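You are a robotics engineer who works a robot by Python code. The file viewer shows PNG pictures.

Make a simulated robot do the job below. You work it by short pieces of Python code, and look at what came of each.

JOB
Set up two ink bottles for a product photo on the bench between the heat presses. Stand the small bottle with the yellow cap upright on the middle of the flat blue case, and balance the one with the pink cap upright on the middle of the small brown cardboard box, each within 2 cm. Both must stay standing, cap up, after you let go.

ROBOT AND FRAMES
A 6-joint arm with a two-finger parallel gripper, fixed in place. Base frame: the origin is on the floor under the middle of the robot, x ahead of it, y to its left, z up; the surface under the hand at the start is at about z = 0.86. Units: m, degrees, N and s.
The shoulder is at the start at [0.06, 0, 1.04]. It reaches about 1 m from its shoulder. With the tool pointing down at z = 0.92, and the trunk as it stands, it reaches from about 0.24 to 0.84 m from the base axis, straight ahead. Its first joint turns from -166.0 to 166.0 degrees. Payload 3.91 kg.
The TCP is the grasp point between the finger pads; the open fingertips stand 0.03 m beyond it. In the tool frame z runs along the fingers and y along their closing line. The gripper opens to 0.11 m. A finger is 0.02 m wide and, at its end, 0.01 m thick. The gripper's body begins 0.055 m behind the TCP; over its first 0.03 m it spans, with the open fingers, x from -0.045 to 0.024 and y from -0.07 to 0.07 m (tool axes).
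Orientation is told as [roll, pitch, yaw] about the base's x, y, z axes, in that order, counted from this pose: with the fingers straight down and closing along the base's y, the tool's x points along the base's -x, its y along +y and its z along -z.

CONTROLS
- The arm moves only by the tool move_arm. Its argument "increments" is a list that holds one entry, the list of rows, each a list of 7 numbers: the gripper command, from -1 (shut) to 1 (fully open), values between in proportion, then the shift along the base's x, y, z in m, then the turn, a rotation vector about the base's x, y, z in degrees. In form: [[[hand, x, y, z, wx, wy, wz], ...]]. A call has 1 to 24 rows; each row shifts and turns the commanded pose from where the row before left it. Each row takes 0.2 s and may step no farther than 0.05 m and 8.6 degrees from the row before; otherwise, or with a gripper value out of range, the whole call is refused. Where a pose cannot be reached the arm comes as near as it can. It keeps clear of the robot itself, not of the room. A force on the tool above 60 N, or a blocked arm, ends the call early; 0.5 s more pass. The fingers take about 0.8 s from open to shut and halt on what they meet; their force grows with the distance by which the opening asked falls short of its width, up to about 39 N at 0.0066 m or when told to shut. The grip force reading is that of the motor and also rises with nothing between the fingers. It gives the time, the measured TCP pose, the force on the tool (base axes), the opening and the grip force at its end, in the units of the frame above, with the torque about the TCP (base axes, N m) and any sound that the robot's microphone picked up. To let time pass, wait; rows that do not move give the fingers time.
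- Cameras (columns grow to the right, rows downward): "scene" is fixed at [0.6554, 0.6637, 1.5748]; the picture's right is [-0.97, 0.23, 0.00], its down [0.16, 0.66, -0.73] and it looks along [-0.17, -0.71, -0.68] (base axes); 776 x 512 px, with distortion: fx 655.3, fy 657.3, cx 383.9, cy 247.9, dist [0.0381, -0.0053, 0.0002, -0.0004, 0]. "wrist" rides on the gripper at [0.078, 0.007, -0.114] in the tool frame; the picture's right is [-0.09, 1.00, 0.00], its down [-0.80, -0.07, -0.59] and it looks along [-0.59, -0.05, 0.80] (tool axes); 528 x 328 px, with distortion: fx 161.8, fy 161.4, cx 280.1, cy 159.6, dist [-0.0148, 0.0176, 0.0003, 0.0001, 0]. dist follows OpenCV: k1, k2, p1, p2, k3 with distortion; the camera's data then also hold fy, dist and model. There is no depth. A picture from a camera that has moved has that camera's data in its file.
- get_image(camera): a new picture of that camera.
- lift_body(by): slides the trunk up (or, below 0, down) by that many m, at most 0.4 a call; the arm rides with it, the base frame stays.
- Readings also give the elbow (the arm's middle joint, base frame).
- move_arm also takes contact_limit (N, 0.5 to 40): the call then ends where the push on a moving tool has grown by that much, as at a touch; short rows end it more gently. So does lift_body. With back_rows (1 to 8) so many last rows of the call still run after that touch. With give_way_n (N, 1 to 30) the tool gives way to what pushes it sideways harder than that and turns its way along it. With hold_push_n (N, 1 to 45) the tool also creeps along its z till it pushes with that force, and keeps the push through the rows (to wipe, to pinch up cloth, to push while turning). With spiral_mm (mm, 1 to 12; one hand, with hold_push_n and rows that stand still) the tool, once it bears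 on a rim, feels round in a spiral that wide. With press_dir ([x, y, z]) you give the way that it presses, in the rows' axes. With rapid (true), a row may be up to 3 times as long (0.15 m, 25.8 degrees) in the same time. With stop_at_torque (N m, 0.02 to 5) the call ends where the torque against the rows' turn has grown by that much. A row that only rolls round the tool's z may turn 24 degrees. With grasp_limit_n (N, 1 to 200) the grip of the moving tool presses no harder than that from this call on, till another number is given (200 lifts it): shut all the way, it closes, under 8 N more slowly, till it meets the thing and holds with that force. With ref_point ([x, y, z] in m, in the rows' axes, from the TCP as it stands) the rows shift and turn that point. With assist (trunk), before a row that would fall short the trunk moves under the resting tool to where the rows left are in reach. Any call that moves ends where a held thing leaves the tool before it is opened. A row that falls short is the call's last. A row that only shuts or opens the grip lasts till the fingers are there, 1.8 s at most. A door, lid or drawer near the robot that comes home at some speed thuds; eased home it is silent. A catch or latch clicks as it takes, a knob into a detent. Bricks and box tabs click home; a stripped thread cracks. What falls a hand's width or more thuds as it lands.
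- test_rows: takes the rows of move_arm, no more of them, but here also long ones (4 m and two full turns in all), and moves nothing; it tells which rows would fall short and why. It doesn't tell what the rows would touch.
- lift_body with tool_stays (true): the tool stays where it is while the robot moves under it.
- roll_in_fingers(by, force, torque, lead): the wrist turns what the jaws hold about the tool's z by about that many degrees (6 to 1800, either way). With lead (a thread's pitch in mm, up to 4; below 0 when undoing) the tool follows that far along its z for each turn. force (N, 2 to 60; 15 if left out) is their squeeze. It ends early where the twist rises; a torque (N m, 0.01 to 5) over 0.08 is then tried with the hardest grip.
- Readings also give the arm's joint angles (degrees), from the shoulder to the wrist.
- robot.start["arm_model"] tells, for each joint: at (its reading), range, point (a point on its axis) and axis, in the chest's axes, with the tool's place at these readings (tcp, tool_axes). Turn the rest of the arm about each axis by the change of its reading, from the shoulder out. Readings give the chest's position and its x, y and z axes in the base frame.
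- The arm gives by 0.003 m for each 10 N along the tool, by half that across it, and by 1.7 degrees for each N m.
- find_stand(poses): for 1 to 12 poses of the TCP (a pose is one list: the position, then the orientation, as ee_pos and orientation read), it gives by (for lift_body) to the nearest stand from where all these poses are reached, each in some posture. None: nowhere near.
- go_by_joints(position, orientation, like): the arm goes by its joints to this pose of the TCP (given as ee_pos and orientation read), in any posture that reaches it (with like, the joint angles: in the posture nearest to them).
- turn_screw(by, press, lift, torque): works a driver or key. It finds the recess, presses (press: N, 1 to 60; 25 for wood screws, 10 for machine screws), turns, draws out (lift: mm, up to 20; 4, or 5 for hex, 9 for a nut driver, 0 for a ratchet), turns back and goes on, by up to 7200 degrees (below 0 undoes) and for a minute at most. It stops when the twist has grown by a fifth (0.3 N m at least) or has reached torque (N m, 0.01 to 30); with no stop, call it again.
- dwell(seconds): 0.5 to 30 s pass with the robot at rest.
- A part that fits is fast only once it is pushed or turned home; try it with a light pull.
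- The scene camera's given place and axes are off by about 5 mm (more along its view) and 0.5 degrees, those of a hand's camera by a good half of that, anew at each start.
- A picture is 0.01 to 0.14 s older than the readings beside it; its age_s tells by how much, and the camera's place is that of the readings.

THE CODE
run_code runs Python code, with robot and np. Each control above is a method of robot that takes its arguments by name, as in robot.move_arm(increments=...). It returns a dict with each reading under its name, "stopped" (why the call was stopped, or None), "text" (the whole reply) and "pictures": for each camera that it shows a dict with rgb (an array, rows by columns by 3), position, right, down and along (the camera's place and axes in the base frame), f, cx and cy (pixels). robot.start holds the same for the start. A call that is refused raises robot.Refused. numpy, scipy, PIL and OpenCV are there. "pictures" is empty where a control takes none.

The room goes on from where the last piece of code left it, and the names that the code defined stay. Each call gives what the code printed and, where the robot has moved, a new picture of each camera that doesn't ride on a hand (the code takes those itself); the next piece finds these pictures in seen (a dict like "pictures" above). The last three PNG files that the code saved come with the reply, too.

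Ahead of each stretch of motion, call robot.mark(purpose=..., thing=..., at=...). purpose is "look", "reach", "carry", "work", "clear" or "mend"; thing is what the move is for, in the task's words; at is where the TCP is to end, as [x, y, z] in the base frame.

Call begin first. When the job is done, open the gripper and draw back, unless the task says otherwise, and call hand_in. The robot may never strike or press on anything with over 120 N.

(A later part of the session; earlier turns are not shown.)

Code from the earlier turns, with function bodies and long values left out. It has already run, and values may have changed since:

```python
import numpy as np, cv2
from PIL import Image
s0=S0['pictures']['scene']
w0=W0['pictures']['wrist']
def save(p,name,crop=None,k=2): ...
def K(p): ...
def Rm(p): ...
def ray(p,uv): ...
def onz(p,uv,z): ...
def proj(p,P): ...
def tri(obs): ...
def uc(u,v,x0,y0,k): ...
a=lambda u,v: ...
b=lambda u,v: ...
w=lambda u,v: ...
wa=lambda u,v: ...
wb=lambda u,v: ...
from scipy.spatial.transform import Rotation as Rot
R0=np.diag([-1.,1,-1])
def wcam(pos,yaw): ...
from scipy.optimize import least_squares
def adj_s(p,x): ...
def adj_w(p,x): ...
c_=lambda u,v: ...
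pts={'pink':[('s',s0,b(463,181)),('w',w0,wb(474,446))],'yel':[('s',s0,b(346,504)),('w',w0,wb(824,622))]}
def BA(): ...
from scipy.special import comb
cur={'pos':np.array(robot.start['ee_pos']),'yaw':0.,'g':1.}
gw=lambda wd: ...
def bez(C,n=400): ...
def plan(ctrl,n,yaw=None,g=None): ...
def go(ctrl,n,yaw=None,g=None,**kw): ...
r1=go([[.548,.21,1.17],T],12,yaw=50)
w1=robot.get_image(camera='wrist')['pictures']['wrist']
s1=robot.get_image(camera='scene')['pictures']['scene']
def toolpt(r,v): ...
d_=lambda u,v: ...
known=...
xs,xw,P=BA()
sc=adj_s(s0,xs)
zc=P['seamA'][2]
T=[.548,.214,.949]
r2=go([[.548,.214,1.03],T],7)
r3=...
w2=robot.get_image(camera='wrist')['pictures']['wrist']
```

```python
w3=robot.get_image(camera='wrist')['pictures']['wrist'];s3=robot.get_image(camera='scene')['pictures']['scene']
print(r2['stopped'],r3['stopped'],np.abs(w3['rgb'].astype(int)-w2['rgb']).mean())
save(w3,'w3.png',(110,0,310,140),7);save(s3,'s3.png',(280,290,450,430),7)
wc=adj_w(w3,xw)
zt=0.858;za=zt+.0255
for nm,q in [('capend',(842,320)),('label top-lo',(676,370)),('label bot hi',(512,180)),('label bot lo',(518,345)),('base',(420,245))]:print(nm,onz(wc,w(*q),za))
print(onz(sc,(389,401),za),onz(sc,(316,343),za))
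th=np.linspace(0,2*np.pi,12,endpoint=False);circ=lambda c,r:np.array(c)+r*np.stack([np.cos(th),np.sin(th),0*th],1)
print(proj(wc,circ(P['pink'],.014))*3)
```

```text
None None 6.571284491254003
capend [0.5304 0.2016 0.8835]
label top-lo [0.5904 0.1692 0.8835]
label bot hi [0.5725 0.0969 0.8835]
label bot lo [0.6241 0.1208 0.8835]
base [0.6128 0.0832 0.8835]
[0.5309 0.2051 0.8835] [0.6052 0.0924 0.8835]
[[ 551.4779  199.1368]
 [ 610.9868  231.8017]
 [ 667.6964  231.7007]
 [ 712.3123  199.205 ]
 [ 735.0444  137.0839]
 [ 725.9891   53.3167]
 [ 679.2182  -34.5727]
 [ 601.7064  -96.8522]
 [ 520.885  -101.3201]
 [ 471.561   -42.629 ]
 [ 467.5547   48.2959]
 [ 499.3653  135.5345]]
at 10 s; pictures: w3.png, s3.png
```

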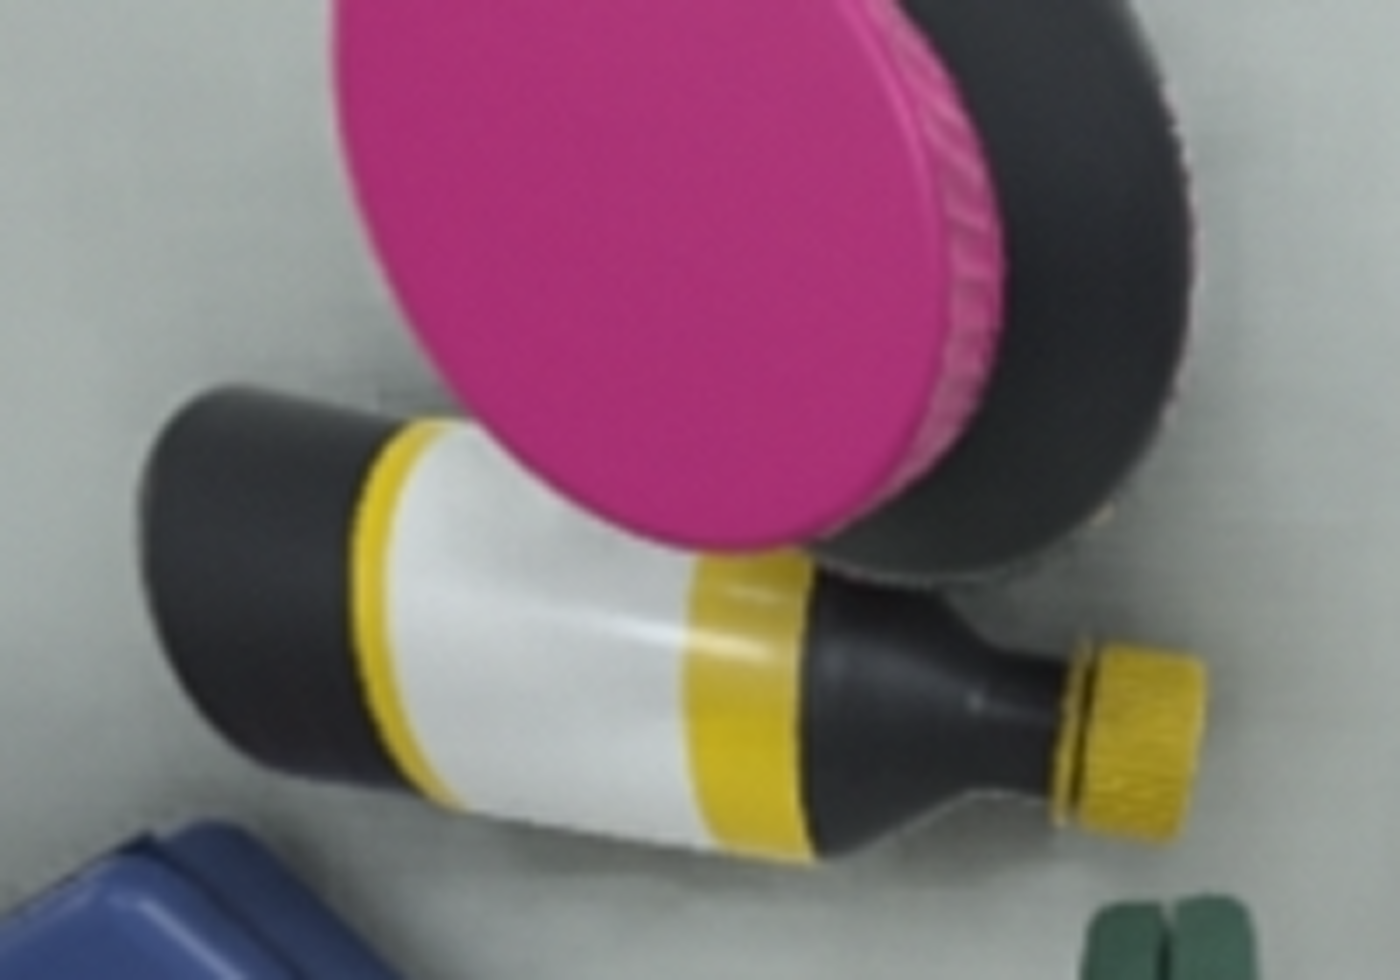

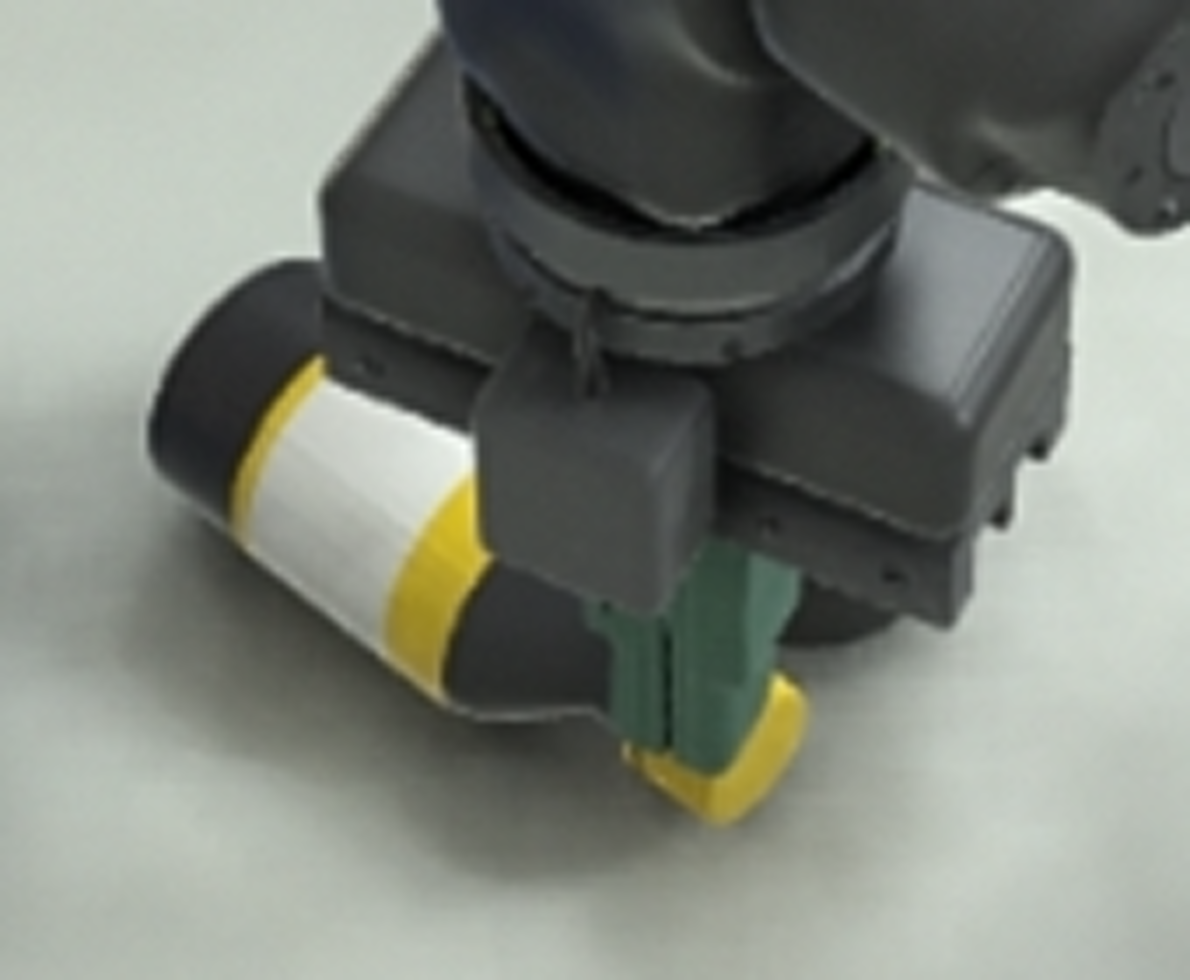

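```python
cur['pos']=np.array(r3['ee_pos'])
T=[.5062,.1398,1.001]
robot.mark(purpose='reach',thing='bottle with the pink cap',at=T)
ctrl=[[.546,.213,1.07],[.506,.140,1.10],[.5062,.1398,1.05],T]
rows,Q,_,_=plan(ctrl,12)
print(Q)
for i,row in enumerate(rows): row[0]=-1 if i<1 else gw(.066)
r4=robot.move_arm(increments=[rows]);print(r4['text']);cur.update(pos=np.array(r4['ee_pos']),g=gw(.066))
w4=robot.get_image(camera='wrist')['pictures']['wrist'];save(w4,'w4.png',k=3)
print(proj(adj_w(w4,xw),P['pink'])*3+1,proj(adj_w(w4,xw),toolpt(r4,[0,0,.007]))*3+1)
```

```text
[[0.5462 0.2133 0.9493]
 [0.5462 0.2133 0.9535]
 [0.5459 0.2128 0.9652]
 [0.5449 0.211  0.9826]
 [0.5426 0.2067 1.0041]
 [0.5382 0.1987 1.0274]
 [0.5311 0.1857 1.0493]
 [0.5207 0.1666 1.0638]
 [0.5103 0.1475 1.0551]
 [0.507  0.1413 1.0344]
 [0.5063 0.14   1.0169]
 [0.5062 0.1398 1.0052]
 [0.5062 0.1398 1.001 ]]
clock: 12.3
ee_pos: [0.5064, 0.1396, 0.9982]
orientation: [0.1, 0.3, 50.0]
contact_force: [0.2, 0.4, 0.0]
wrist_torque: [0.0, 0.02, 0.0]
width: 0.066
grasp_force: 0.0
joint angles: [-25.3, 31.2, 0.0, 89.8, 0.0, 59.1, -24.6]
elbow: [0.222, 0.0742, 1.4316]
joints allow a turn about the tool's z of: [190.0, -140.0]
trunk travel left (down, up): [-0.455, 0.085]
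chest position: [0.0005, 0.0004, 1.04]
chest axes: [[1.0, 0.0, -0.001], [0.0, 1.0, -0.0006], [0.001, 0.0006, 1.0]]
[[837.5329 451.2978]] [[836.4654 446.0817]]
at 12 s; pictures: scene, w4.png
```

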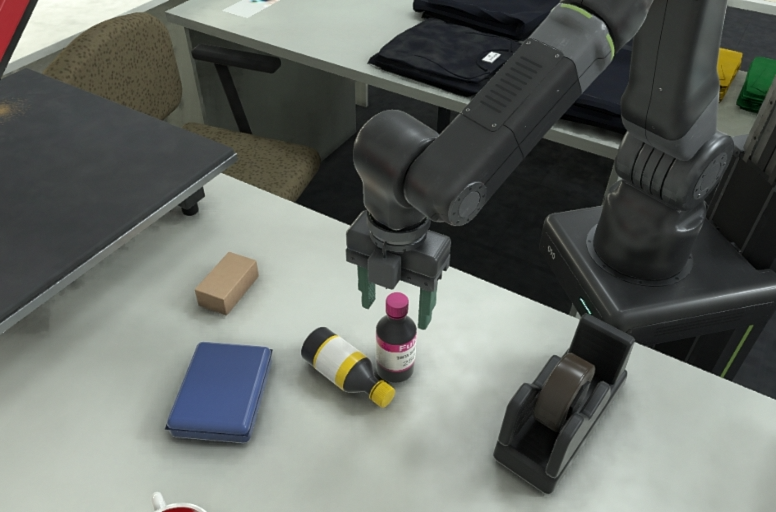

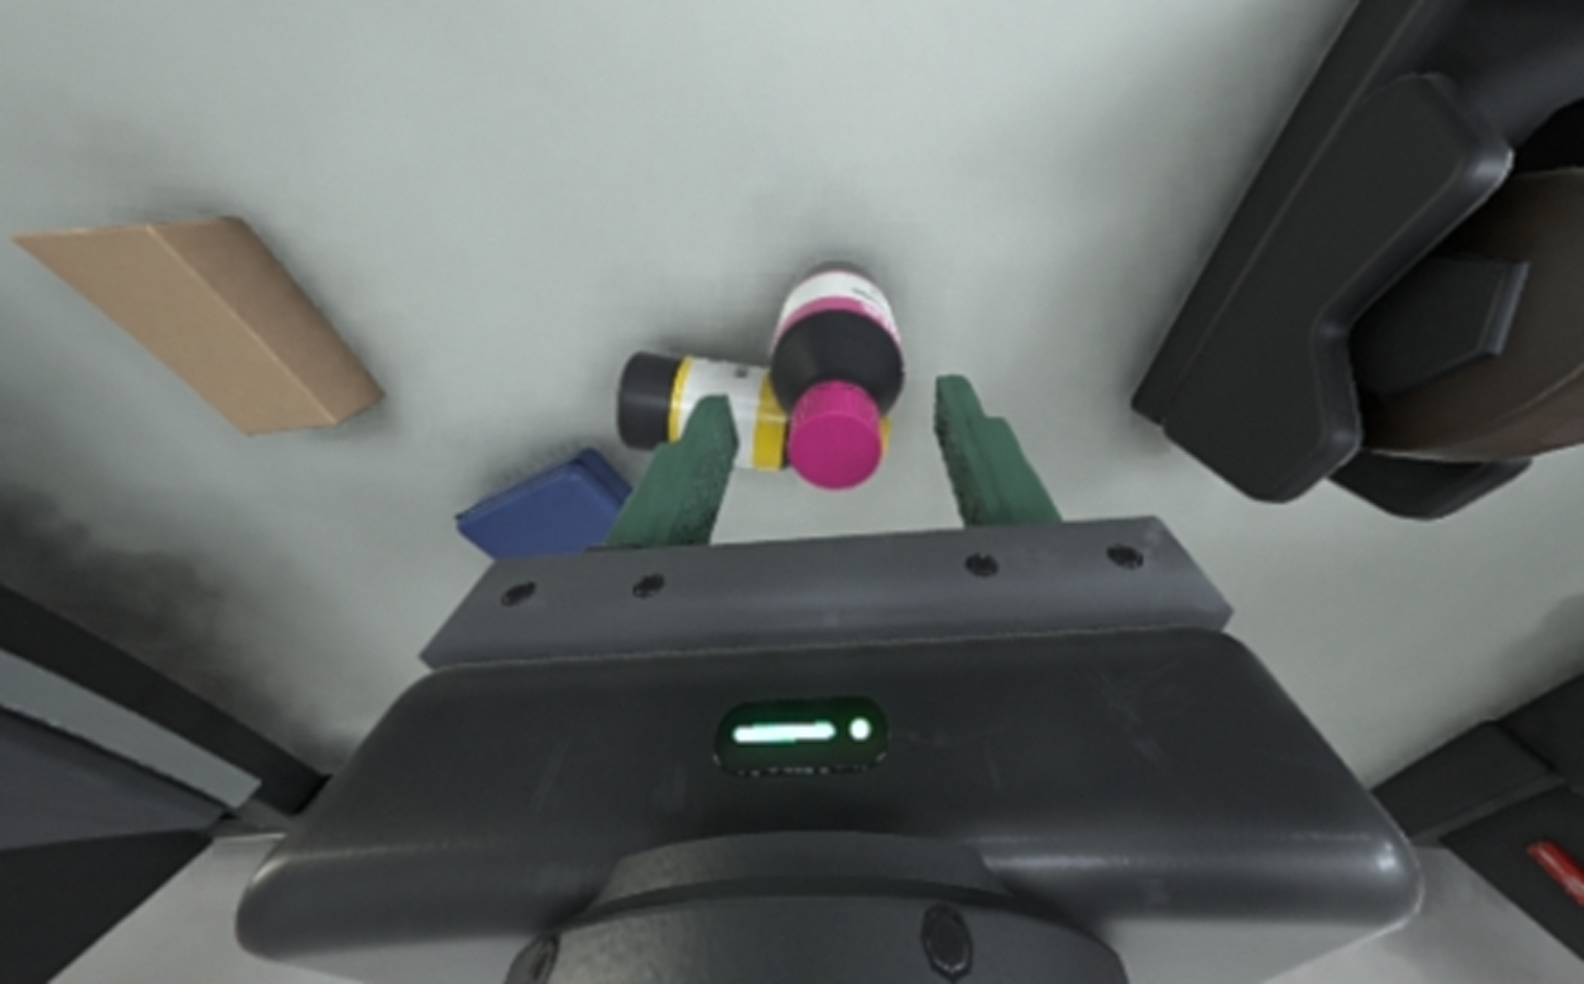

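```python
r5=robot.move_arm(increments=[[[-1,0,0,0,0,0,0]]],grasp_limit_n=22);cur['g']=-1;print(r5['text'])
w5=robot.get_image(camera='wrist')['pictures']['wrist'];save(w5,'w5.png',(200,60,360,190),6)
pts['pink'].append(('w',w4,w(835,447)))
for n,q in [('box0',(10,237)),('box1',(150,227)),('box2',(335,424)),('box3',(249,434)),('box4',(240,217)),('box5',(384,396))]:pts[n].append(('w',w4,w(*q)))
pts['seamA']+=[('w',w4,w(584,451)),('w',w2,w(393,356))]
pts['seamB']=[('w',w1,w(442,350)),('w',w4,w(455,517)),('w',w2,w(227,452))]
xs,xw,P=BA();sc=adj_s(s0,xs)
BOX=np.mean([P['box%d'%i] for i in range(4)],0);print(BOX)
```

```text
clock: 14.6
ee_pos: [0.506, 0.14, 1.0006]
orientation: [-0.2, 0.0, 50.0]
contact_force: [1.0, 0.6, 1.1]
mean force: [0.19, -0.01, 0.27]
wrist_torque: [0.01, -0.12, 0.0]
width: 0.0272
grasp_force: 18.8
joint angles: [-25.4, 31.1, 0.0, 89.9, -0.3, 58.9, -24.4]
elbow: [0.2206, 0.0786, 1.4367]
joints allow a turn about the tool's z of: [190.0, -140.0]
trunk travel left (down, up): [-0.455, 0.085]
chest position: [0.0004, 0.0005, 1.04]
chest axes: [[1.0, 0.0, -0.0008], [0.0, 1.0, -0.0006], [0.0008, 0.0006, 1.0]]
cost 19.85119867169912 scene [-0.0031  0.0066  0.0059 -0.5201  0.2953 -0.0271] wrist [ 0.0018  0.0018 -0.0009  0.0199  0.2181  0.0751]
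pink [0.5065 0.1396 0.9927]
yel [0.5486 0.2149 0.9936]
box0 [ 0.708  -0.1101  0.8942]
box1 [ 0.671  -0.0824  0.8917]
box2 [ 0.7229 -0.0094  0.8935]
box3 [ 0.762  -0.0392  0.8924]
box4 [ 0.6699 -0.082   0.86  ]
box5 [ 0.7241 -0.011   0.8595]
seamA [0.6644 0.0882 0.8809]
seamB [0.7628 0.0546 0.881 ]
[ 0.716  -0.0603  0.8929]
at 15 s; pictures: scene, w5.png
```

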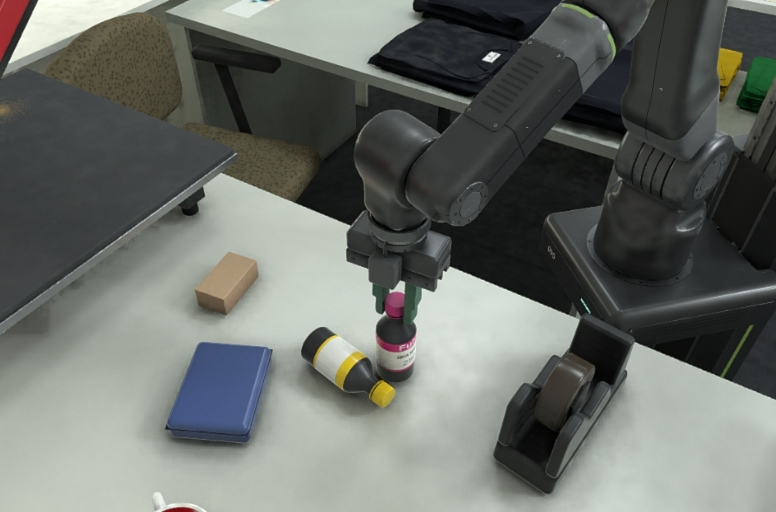

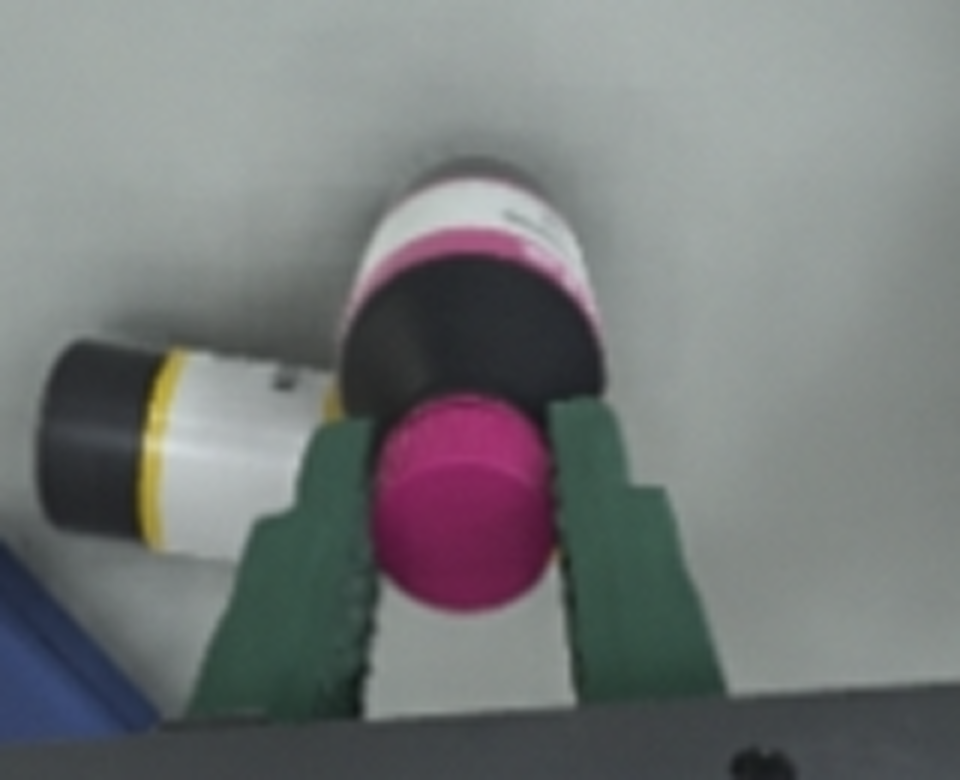

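```python
cur['pos']=np.array(r5['ee_pos'])
T=[BOX[0],BOX[1],1.055]
robot.mark(purpose='carry',thing='bottle with the pink cap',at=[BOX[0],BOX[1],1.034])
ctrl=[[.504,.138,1.10],[.497,.125,1.14],[.70,-.06,1.14],[BOX[0],BOX[1],1.11],T]
print(plan(ctrl,17)[1])
r6=go(ctrl,17)
w6=robot.get_image(camera='wrist')['pictures']['wrist'];save(w6,'w6.png',(200,50,360,190),7)
s6=robot.get_image(camera='scene')['pictures']['scene'];save(s6,'s6.png',(160,170,290,330),7)
```

```text
[[ 0.506   0.14    1.0006]
 [ 0.5059  0.1399  1.0046]
 [ 0.5057  0.1395  1.0159]
 [ 0.5058  0.1381  1.0336]
 [ 0.5079  0.1338  1.0562]
 [ 0.5159  0.1231  1.08  ]
 [ 0.5319  0.1049  1.099 ]
 [ 0.5534  0.0827  1.1114]
 [ 0.5777  0.0588  1.1187]
 [ 0.6033  0.0346  1.1221]
 [ 0.629   0.011   1.1222]
 [ 0.6539 -0.011   1.1192]
 [ 0.6769 -0.0307  1.1129]
 [ 0.6966 -0.0467  1.1024]
 [ 0.71   -0.0567  1.0869]
 [ 0.7151 -0.0599  1.0703]
 [ 0.7159 -0.0603  1.059 ]
 [ 0.716  -0.0603  1.055 ]]
clock: 19.1
ee_pos: [0.7194, -0.0602, 1.0532]
orientation: [-0.1, 0.0, 50.0]
contact_force: [-0.2, 0.2, -2.4]
wrist_torque: [-0.01, -0.01, 0.01]
width: 0.0272
grasp_force: 18.7
joint angles: [-0.5, 51.0, 0.0, 45.3, -0.2, 83.6, -49.4]
elbow: [0.3657, 0.0053, 1.3526]
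joints allow a turn about the tool's z of: [220.0, -120.0]
trunk travel left (down, up): [-0.455, 0.085]
chest position: [0.0021, -0.0, 1.0396]
chest axes: [[1.0, 0.0, -0.0021], [0.0, 1.0, 0.0], [0.0021, 0.0, 1.0]]
at 19 s; pictures: scene, w6.png, s6.png
```

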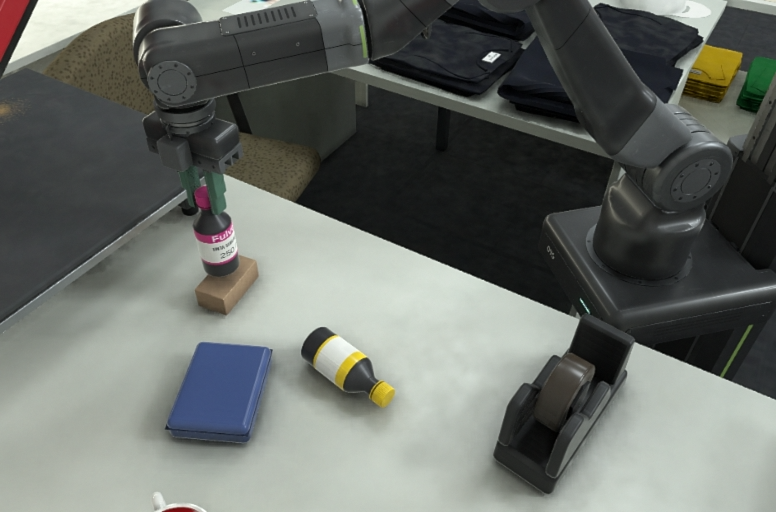

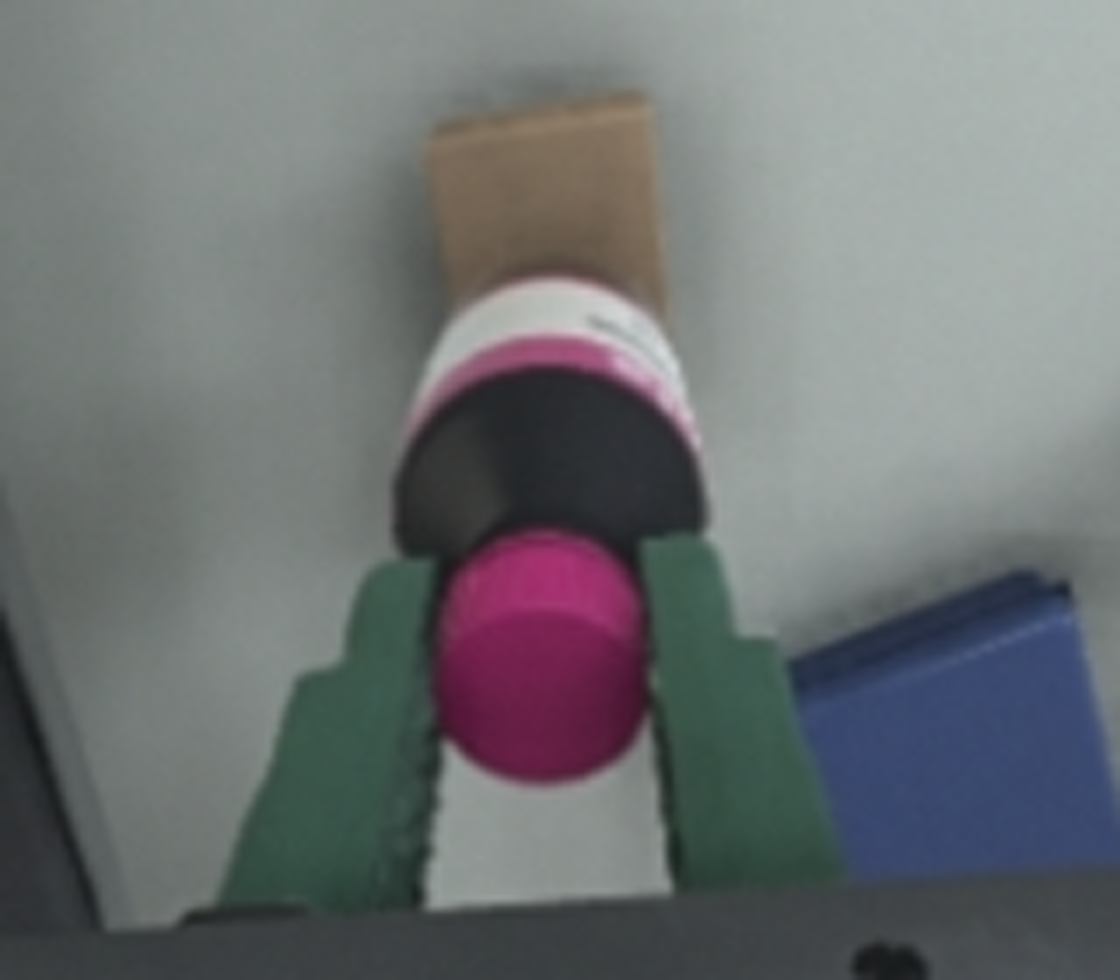

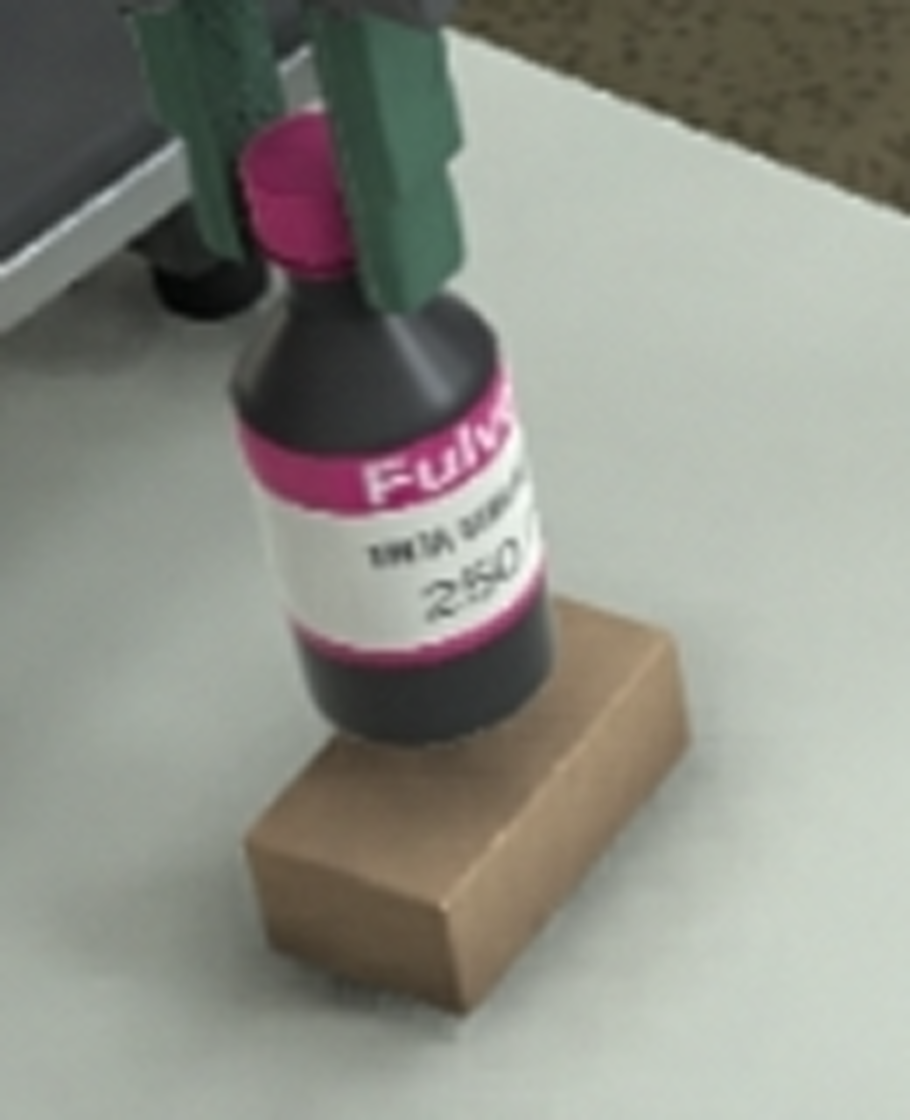

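```python
I=robot.get_image(camera='wrist');print(I.keys());w6b=I['pictures']['wrist']
Rtc=R0.T@Rm(w0).T; ptc=R0.T@(w0['position']-np.array(robot.start['ee_pos']))
def pose(p=None):
    p=p or robot.get_image(camera='wrist')['pictures']['wrist']
    R=Rot.from_matrix(Rm(p).T@Rtc.T).as_matrix();return p['position']-R@ptc,R
for p in (w4,w5,w6,w6b):
    t,R=pose(p);print(t,Rot.from_matrix(R@R0.T).as_euler('xyz',degrees=True))
e_=lambda u,v:uc(u,v,200,50,7)
wc=adj_w(w6,xw)
print(onz(wc,e_(425,147),.893),P['box0'],onz(wc,e_(654,105),.893),P['box1'],onz(wc,e_(1070,582),.881),P['seamA'])
t,R=pose(w6)
print((proj(sc,circ(t-[0,0,.1406],.0255))-[160,170]+.5)*7)
```

```text
dict_keys(['stopped', 'text', 'taken', 'pictures'])
[0.5062 0.1378 1.    ] [ 0.1089  0.2485 49.9503]
[0.5068 0.1395 0.999 ] [-0.0846  0.1005 49.8741]
[ 0.717  -0.0603  1.0537] [ 0.1165  0.1613 49.8023]
[ 0.717  -0.0603  1.0537] [ 0.1165  0.1613 49.8023]
[ 0.7062 -0.1085  0.893 ] [ 0.708  -0.1101  0.8942] [ 0.666  -0.0793  0.893 ] [ 0.671  -0.0824  0.8917] [0.6624 0.0922 0.881 ] [0.6644 0.0882 0.8809]
[[319.3611 684.5062]
 [338.7223 723.7446]
 [387.1799 747.4262]
 [451.4647 748.6506]
 [513.4393 727.0755]
 [555.9001 689.0222]
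 [567.7887 645.2219]
 [546.8068 607.4058]
 [499.1414 585.1865]
 [437.2698 584.0016]
 [376.9156 604.1541]
 [333.6622 640.7455]]
at 19 s; pictures: none, as the robot has not moved
```

```python
robot.mark(purpose='carry',thing='bottle with the pink cap',at=[.713,-.058,1.033])
rows=[[-1,-.0013,.0007,-.005,0,0,0]]*3+[[-1,0,0,-.0012,0,0,0]]*11
r7=robot.move_arm(increments=[rows],contact_limit=2.5);print(r7['text'])
s7=robot.get_image(camera='scene')['pictures']['scene'];save(s7,'s7.png',(160,170,290,330),7)
w7=robot.get_image(camera='wrist')['pictures']['wrist'];save(w7,'w7.png',k=3);print(pose(w7)[0])
save(s7,'s7y.png',(285,310,415,420),9)
```

```text
clock: 21.4
ee_pos: [0.7132, -0.0576, 1.0356]
orientation: [-0.1, 0.0, 50.0]
contact_force: [0.1, 0.1, -2.7]
wrist_torque: [0.04, -0.03, 0.0]
width: 0.0272
grasp_force: 19.5
joint angles: [-0.7, 51.2, 0.0, 48.0, -0.1, 80.8, -49.3]
elbow: [0.3645, 0.0065, 1.3482]
joints allow a turn about the tool's z of: [220.0, -120.0]
trunk travel left (down, up): [-0.455, 0.085]
chest position: [0.0021, -0.0001, 1.0396]
chest axes: [[1.0, 0.0, -0.002], [0.0, 1.0, 0.0001], [0.002, -0.0001, 1.0]]
stopped in row 9: the force on the tool changed by as much as was asked; the commanded pose now lies on the row's line, as far along as the tool got
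[ 0.7139 -0.0583  1.035 ]
at 21 s; pictures: scene, s7.png, w7.png, s7y.png
```

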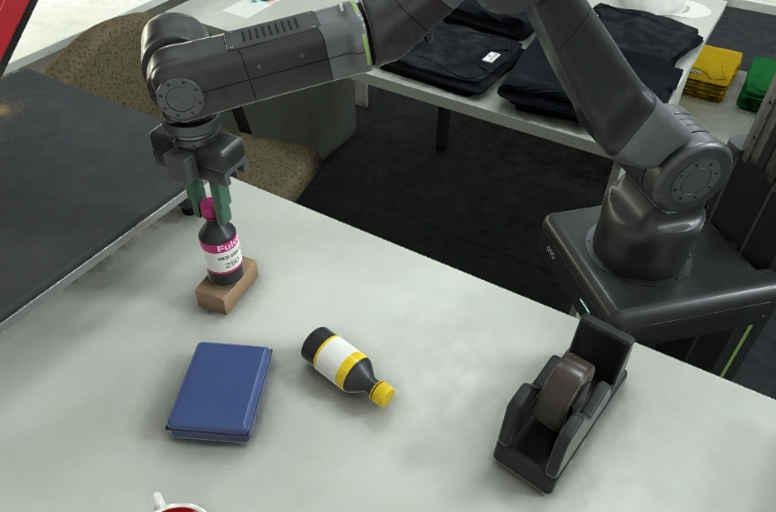

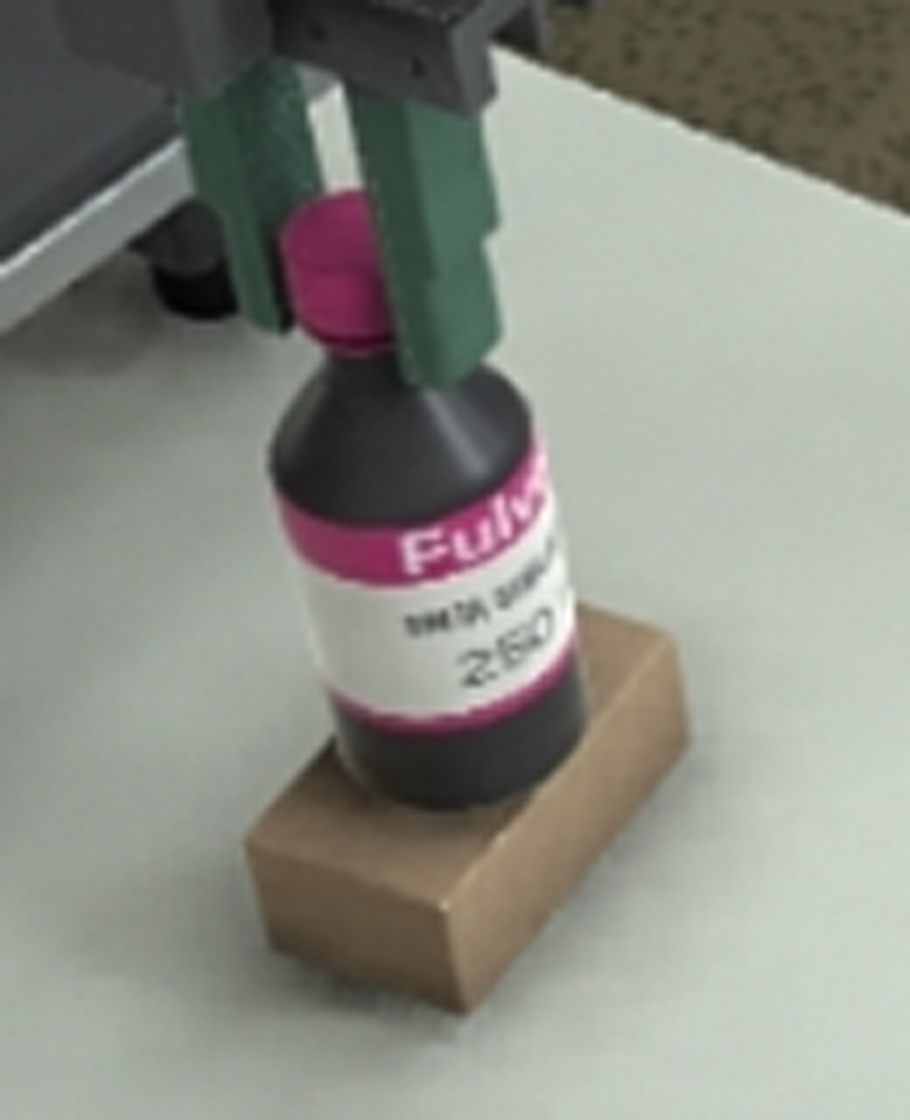

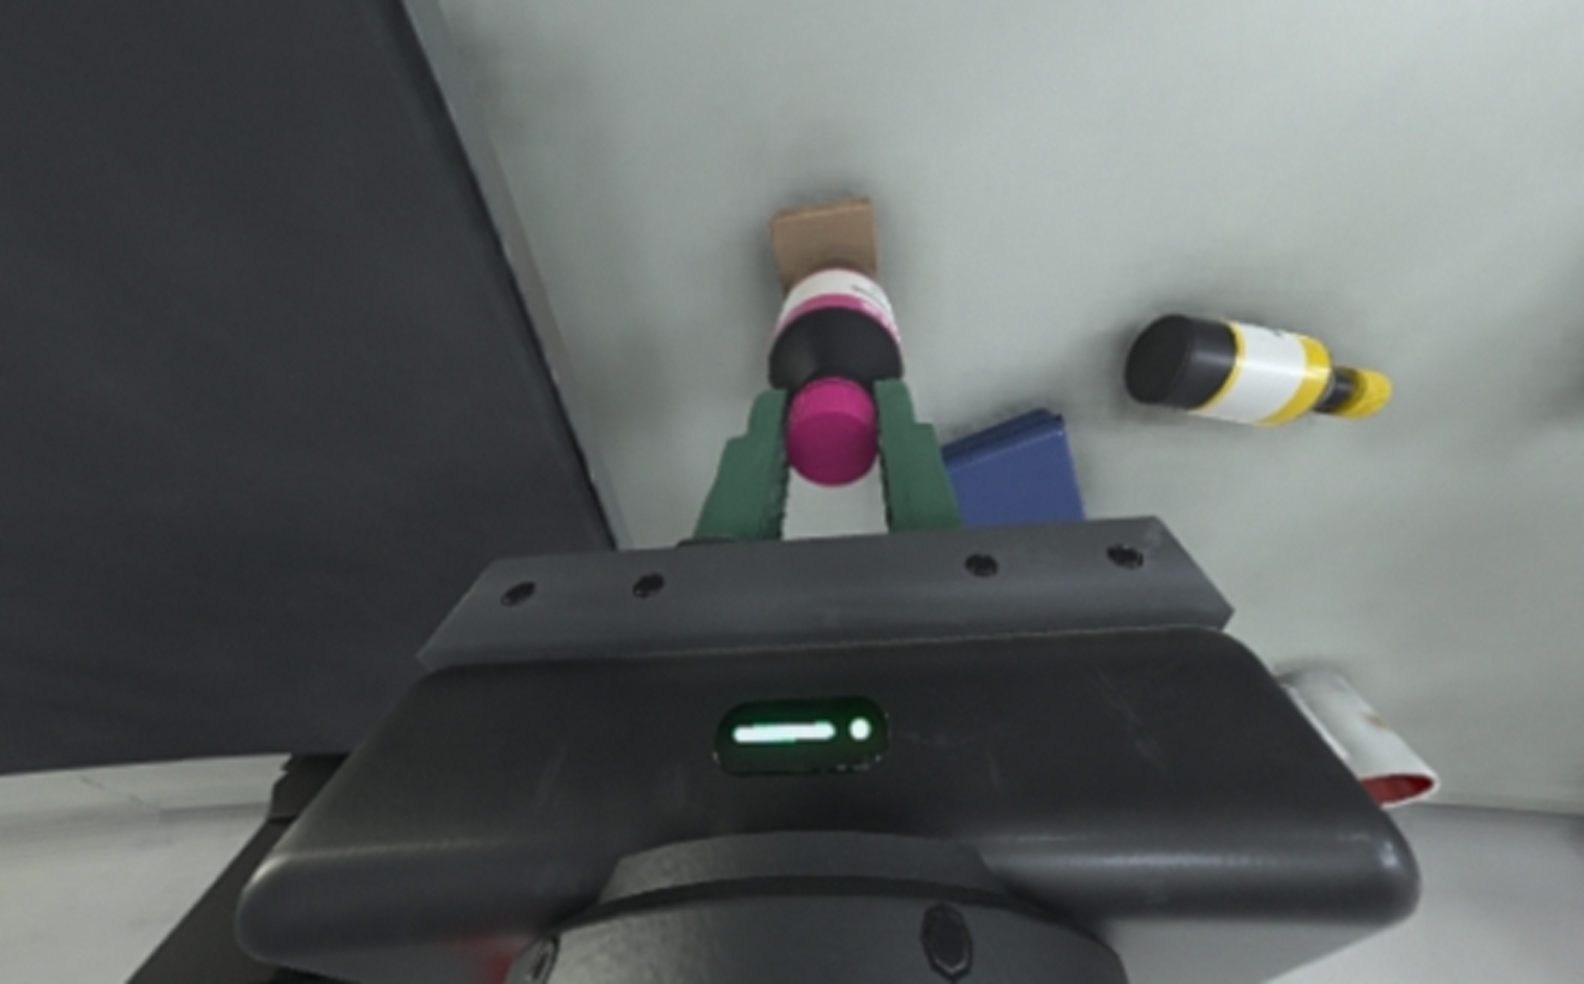

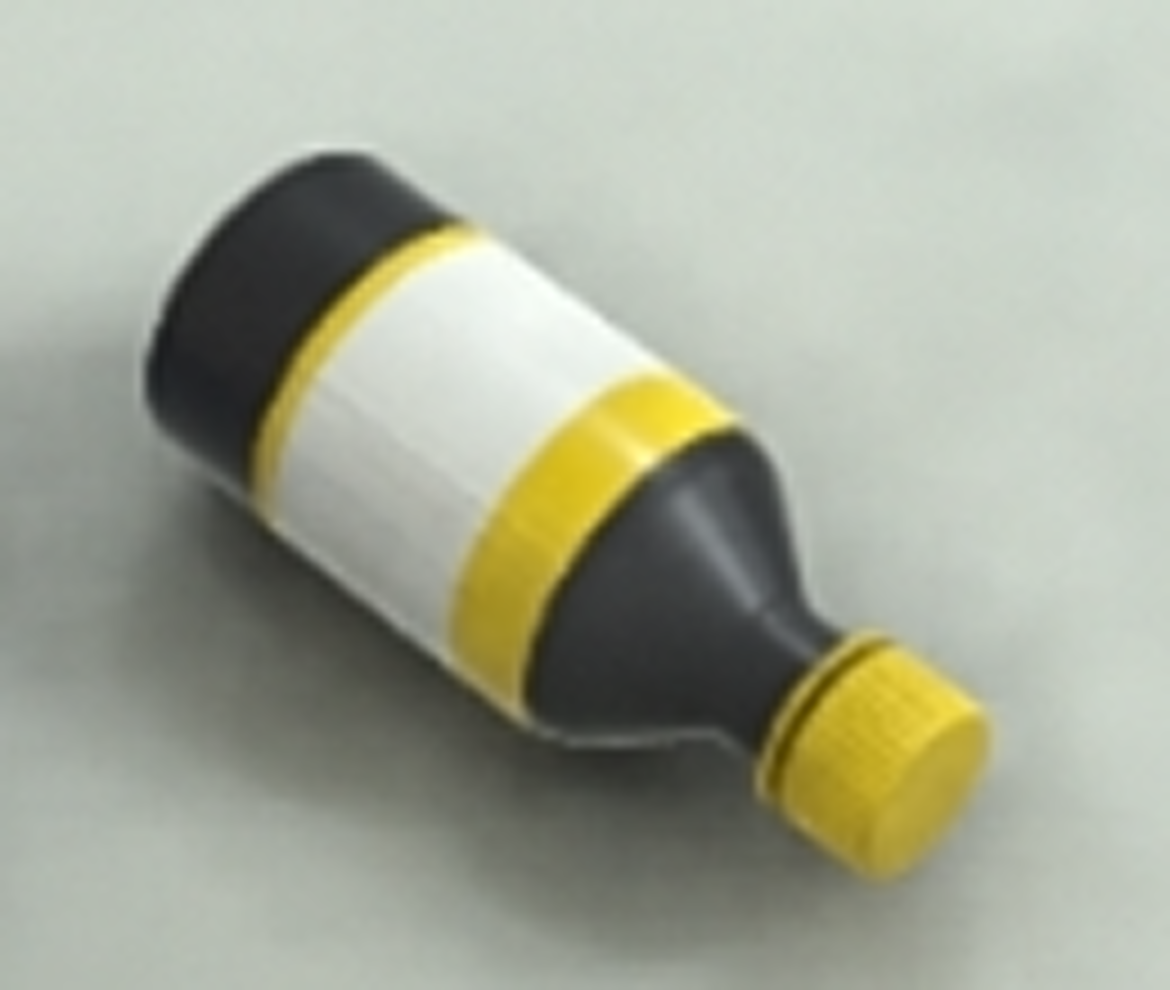

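```python
y_=lambda u,v:uc(u,v,285,310,9)
za=.86+.0255
cap=onz(sc,y_(931,797),za);lab_lo=(onz(sc,y_(258,512),za)+onz(sc,y_(475,225),za))/2;lab_hi=(onz(sc,y_(530,725),za)+onz(sc,y_(748,425),za))/2
print(cap,lab_lo,lab_hi,np.degrees(np.arctan2(*(cap-lab_lo)[[1,0]])),np.linalg.norm(cap-lab_hi),np.linalg.norm(cap-lab_lo))
wc=adj_w(w7,xw);print('w7 base',onz(wc,w(1160,360),za),'cap',onz(wc,w(1372,395),za))
wc=adj_w(w3,xw);print('w3',onz(wc,w(842,320),za),(onz(wc,w(512,180),za)+onz(wc,w(518,345),za))/2)
AM=robot.start['arm_model']
def fk(q,chest=np.array([.001,0,1.04])):
    R=np.eye(3);t=np.zeros(3);ps=[];ax=[]
    for i in range(7):
        p=np.array(AM['point'][i]);a_=np.array(AM['axis'][i])
        ps.append(R@p+t+chest);ax.append(R@a_)
        Ri=Rot.from_rotvec(a_*np.radians(q[i]-AM['at'][i])).as_matrix()
        t=R@(p-Ri@p)+t;R=R@Ri
    return R@np.array(AM['tcp'])+t+chest,R@np.array(AM['tool_axes']).T,np.array(ps),np.array(ax)
ims=[]
for s_,r_ in ((s1,r1),(s3,r3)):
    t,R,ps,ax=fk(r_['joint angles']);print(t,r_['ee_pos'])
    im=cv2.resize(s_['rgb'],None,fx=3,fy=3,interpolation=cv2.INTER_CUBIC)
    pp=lambda X:tuple(int(v) for v in proj(sc,X)[0]*3+1)
    for k in (-.05,0,.065,.1):cv2.circle(im,pp(ps[5]+k*ax[5]),4,(255,0,0),-1)
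    for c,rr in ((ps[5],.055),(ps[5]+.06*ax[5],.05)):
        cv2.circle(im,pp(c),int(3*655*rr/((c-sc['position'])@sc['along'])),(0,255,0),1)
    ims.append(im[150:1150,900:1700])
Image.fromarray(np.hstack(ims)).save('arm.png')
save(s7,'tape.png',(480,300,650,500),5)
```

```text
[0.5323 0.2026 0.8855] [0.5957 0.1093 0.8855] [0.5638 0.1556 0.8855] 124.18320029560837 0.05662067045308926 0.11284251067592625
w7 base [0.6046 0.097  0.8855] cap [0.526  0.2082 0.8855]
w3 [0.5302 0.2014 0.8855] [0.5975 0.1098 0.8855]
[0.5466 0.2104 1.078 ] [0.5479, 0.2113, 1.0775]
[0.5454 0.2121 0.9494] [0.5462, 0.2133, 0.9493]
at 21 s; pictures: arm.png, tape.png
```

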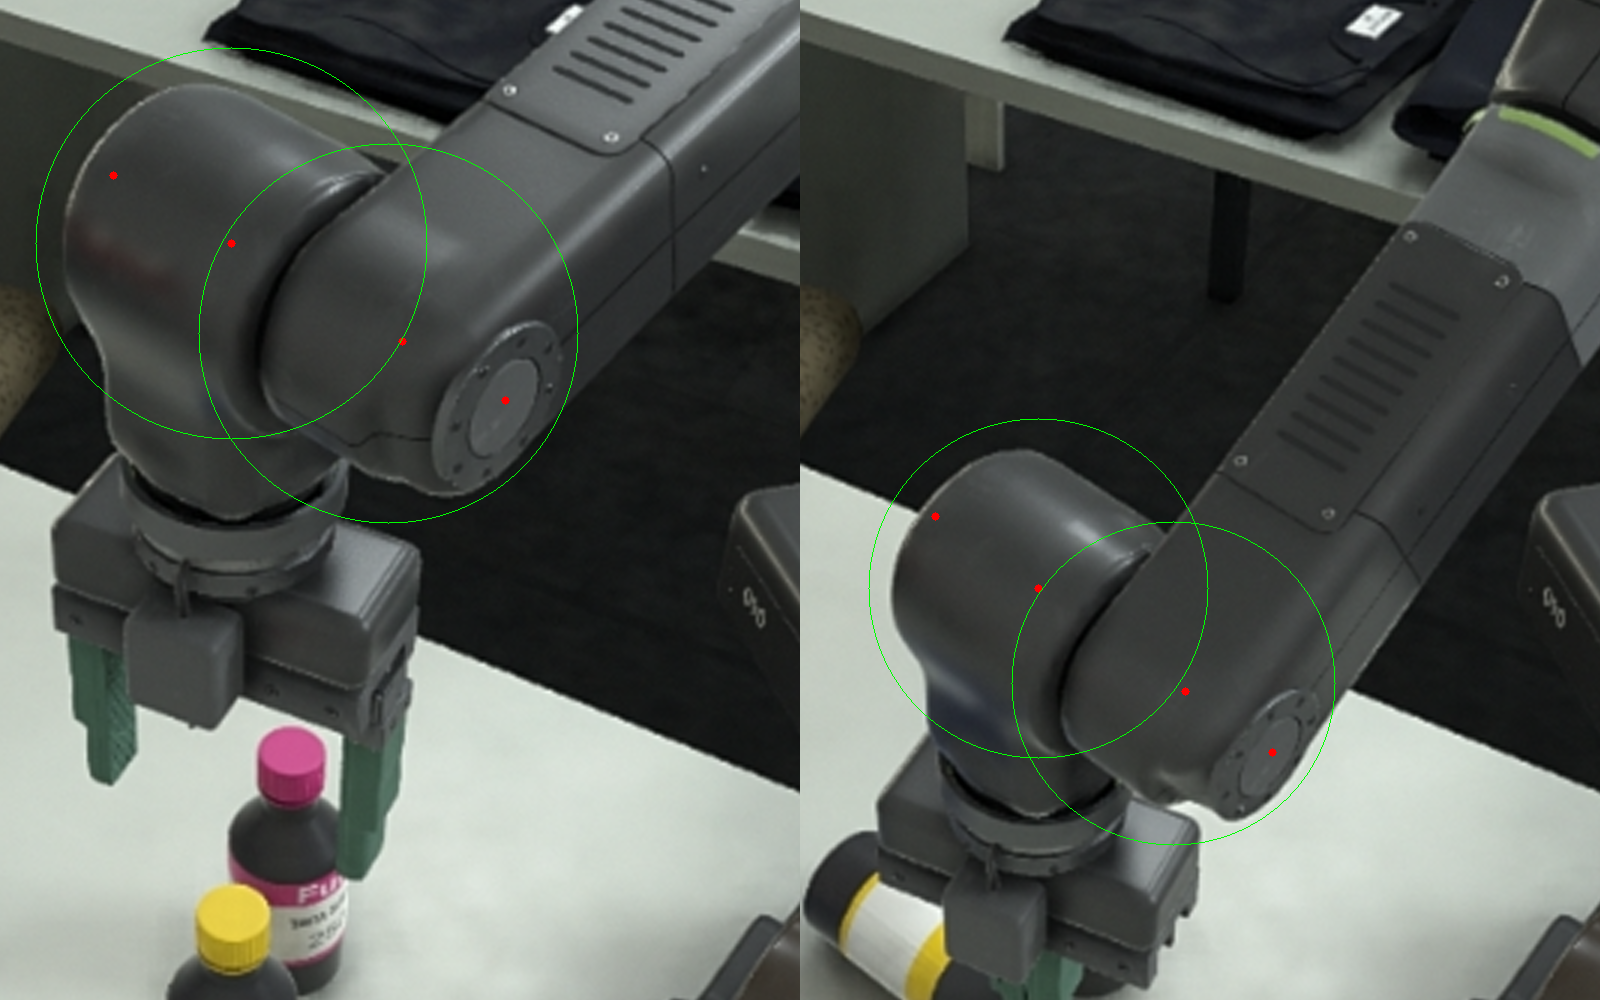

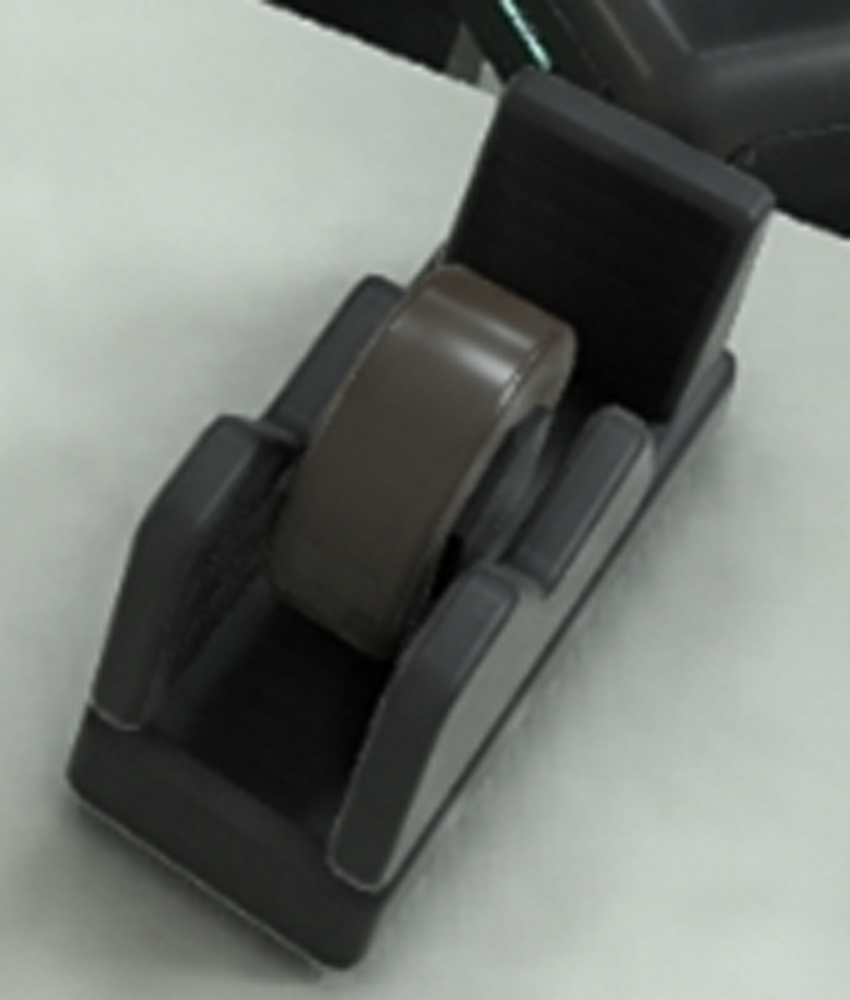

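```python
t_=lambda u,v:uc(u,v,480,300,5)
w4c=adj_w(w4,xw)
print('wall',tri([(sc,t_(225,422)),(w4c,w(1340,440))]),tri([(sc,t_(372,280)),(w4c,w(1495,165))]))
D=np.array([onz(sc,t_(*q),.86) for q in [(68,795),(345,975),(735,385)]]);print(D)
dl=D[2]-D[1];dl/=np.linalg.norm(dl);dn=np.cross([0,0,1],dl);mid=(D[0]+D[1])/2
for q in [(325,625),(345,520),(390,420),(455,345),(510,295),(640,140)]:
    o,d=ray(sc,t_(*q));print('roll',o+d*((mid-o)@dn)/(d@dn))
def ik(t,R,q0,chest=np.array([.001,0,1.04])):
    def f(x):
        tt,RR,_,_=fk(np.insert(x,2,0),chest);return np.r_[(tt-t)*5,Rot.from_matrix(RR@R.T).as_rotvec()]
    o=least_squares(f,np.delete(q0,2));return np.insert(o.x,2,0),o.cost
def Rt(yaw,lean): # lean>0: fingers point toward azimuth yaw
    return (Rot.from_euler('z',yaw,degrees=True)*Rot.from_euler('y',-lean,degrees=True)).as_matrix()@R0
az=124.8;u=np.array([np.cos(np.radians(az)),np.sin(np.radians(az)),0]);CAP=np.array([.5312,.2025,za])
G=CAP-.080*u
for al in (30,35,40,45):
    R=Rt(az,-al);t=G-.017*R[:,2];q,c=ik(t,R,np.array([-30,45,0,80,-40,60,-80.]));_,_,ps,ax=fk(q)
    print(al,q.round(0),c<1e-8,'wrist',ps[5],'housing',ps[5]+.07*ax[5])
for yaw in (20,30,40,50,60):
    R=Rt(yaw,55);t=np.array([.733,.133,.945])-.017*R[:,2];q,c=ik(t,R,np.array([0,45,0,70,100,40,-80.]));_,_,ps,ax=fk(q)
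    print(yaw,q.round(0),c<1e-8,'wrist',ps[5],'housing',ps[5]+.07*ax[5])
```

```text
wall (array([0.3902, 0.2749, 0.9679]), [0.0016728550732724586, 0.0016728550732724888]) (array([0.3278, 0.2279, 0.944 ]), [0.0026291637649473627, 0.0026291637649473666])
[[0.4251 0.298  0.86  ]
 [0.3792 0.355  0.86  ]
 [0.2089 0.2256 0.86  ]]
roll [0.3725 0.304  0.9231]
roll [0.379  0.3089 0.9736]
roll [0.3699 0.302  0.9975]
roll [0.3439 0.2822 0.9904]
roll [0.3175 0.2622 0.9755]
roll [0.2574 0.2165 0.962 ]
30 [-32.  48.   0.  94. -44.  46. -59.] True wrist [0.5135 0.2279 1.0778] housing [0.4543 0.2501 1.0477]
35 [-33.  49.   0.  95. -51.  48. -52.] True wrist [0.5041 0.2413 1.0673] housing [0.4431 0.2541 1.0356]
40 [-34.  50.   0.  96. -57.  50. -46.] True wrist [0.4954 0.254  1.0556] housing [0.4335 0.258  1.0231]
45 [-35.  52.   0.  97. -62.  53. -41.] True wrist [0.4872 0.2657 1.0425] housing [0.4253 0.262  1.0101]
20 [ -9.  46.   0.  78.  86.   9. -93.] True wrist [0.5621 0.0709 1.0724] housing [0.601  0.0813 1.1297]
30 [ -6.  47.   0.  77.  80.  20. -94.] True wrist [0.5755 0.0421 1.0724] housing [0.6127 0.0577 1.1296]
40 [ -4.  49.   0.  74.  75.  30. -96.] True wrist [0.5937 0.0162 1.0724] housing [0.6289 0.0363 1.1294]
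50 [ -2.  51.   0.  70.  70.  41. -98.] True wrist [ 0.6161 -0.0062  1.0724] housing [0.6489 0.0182 1.1292]
60 [  -0.   53.    0.   65.   66.   51. -100.] True wrist [ 0.642  -0.0244  1.0724] housing [0.6719 0.0041 1.1289]
at 21 s; pictures: none, as the robot has not moved
```

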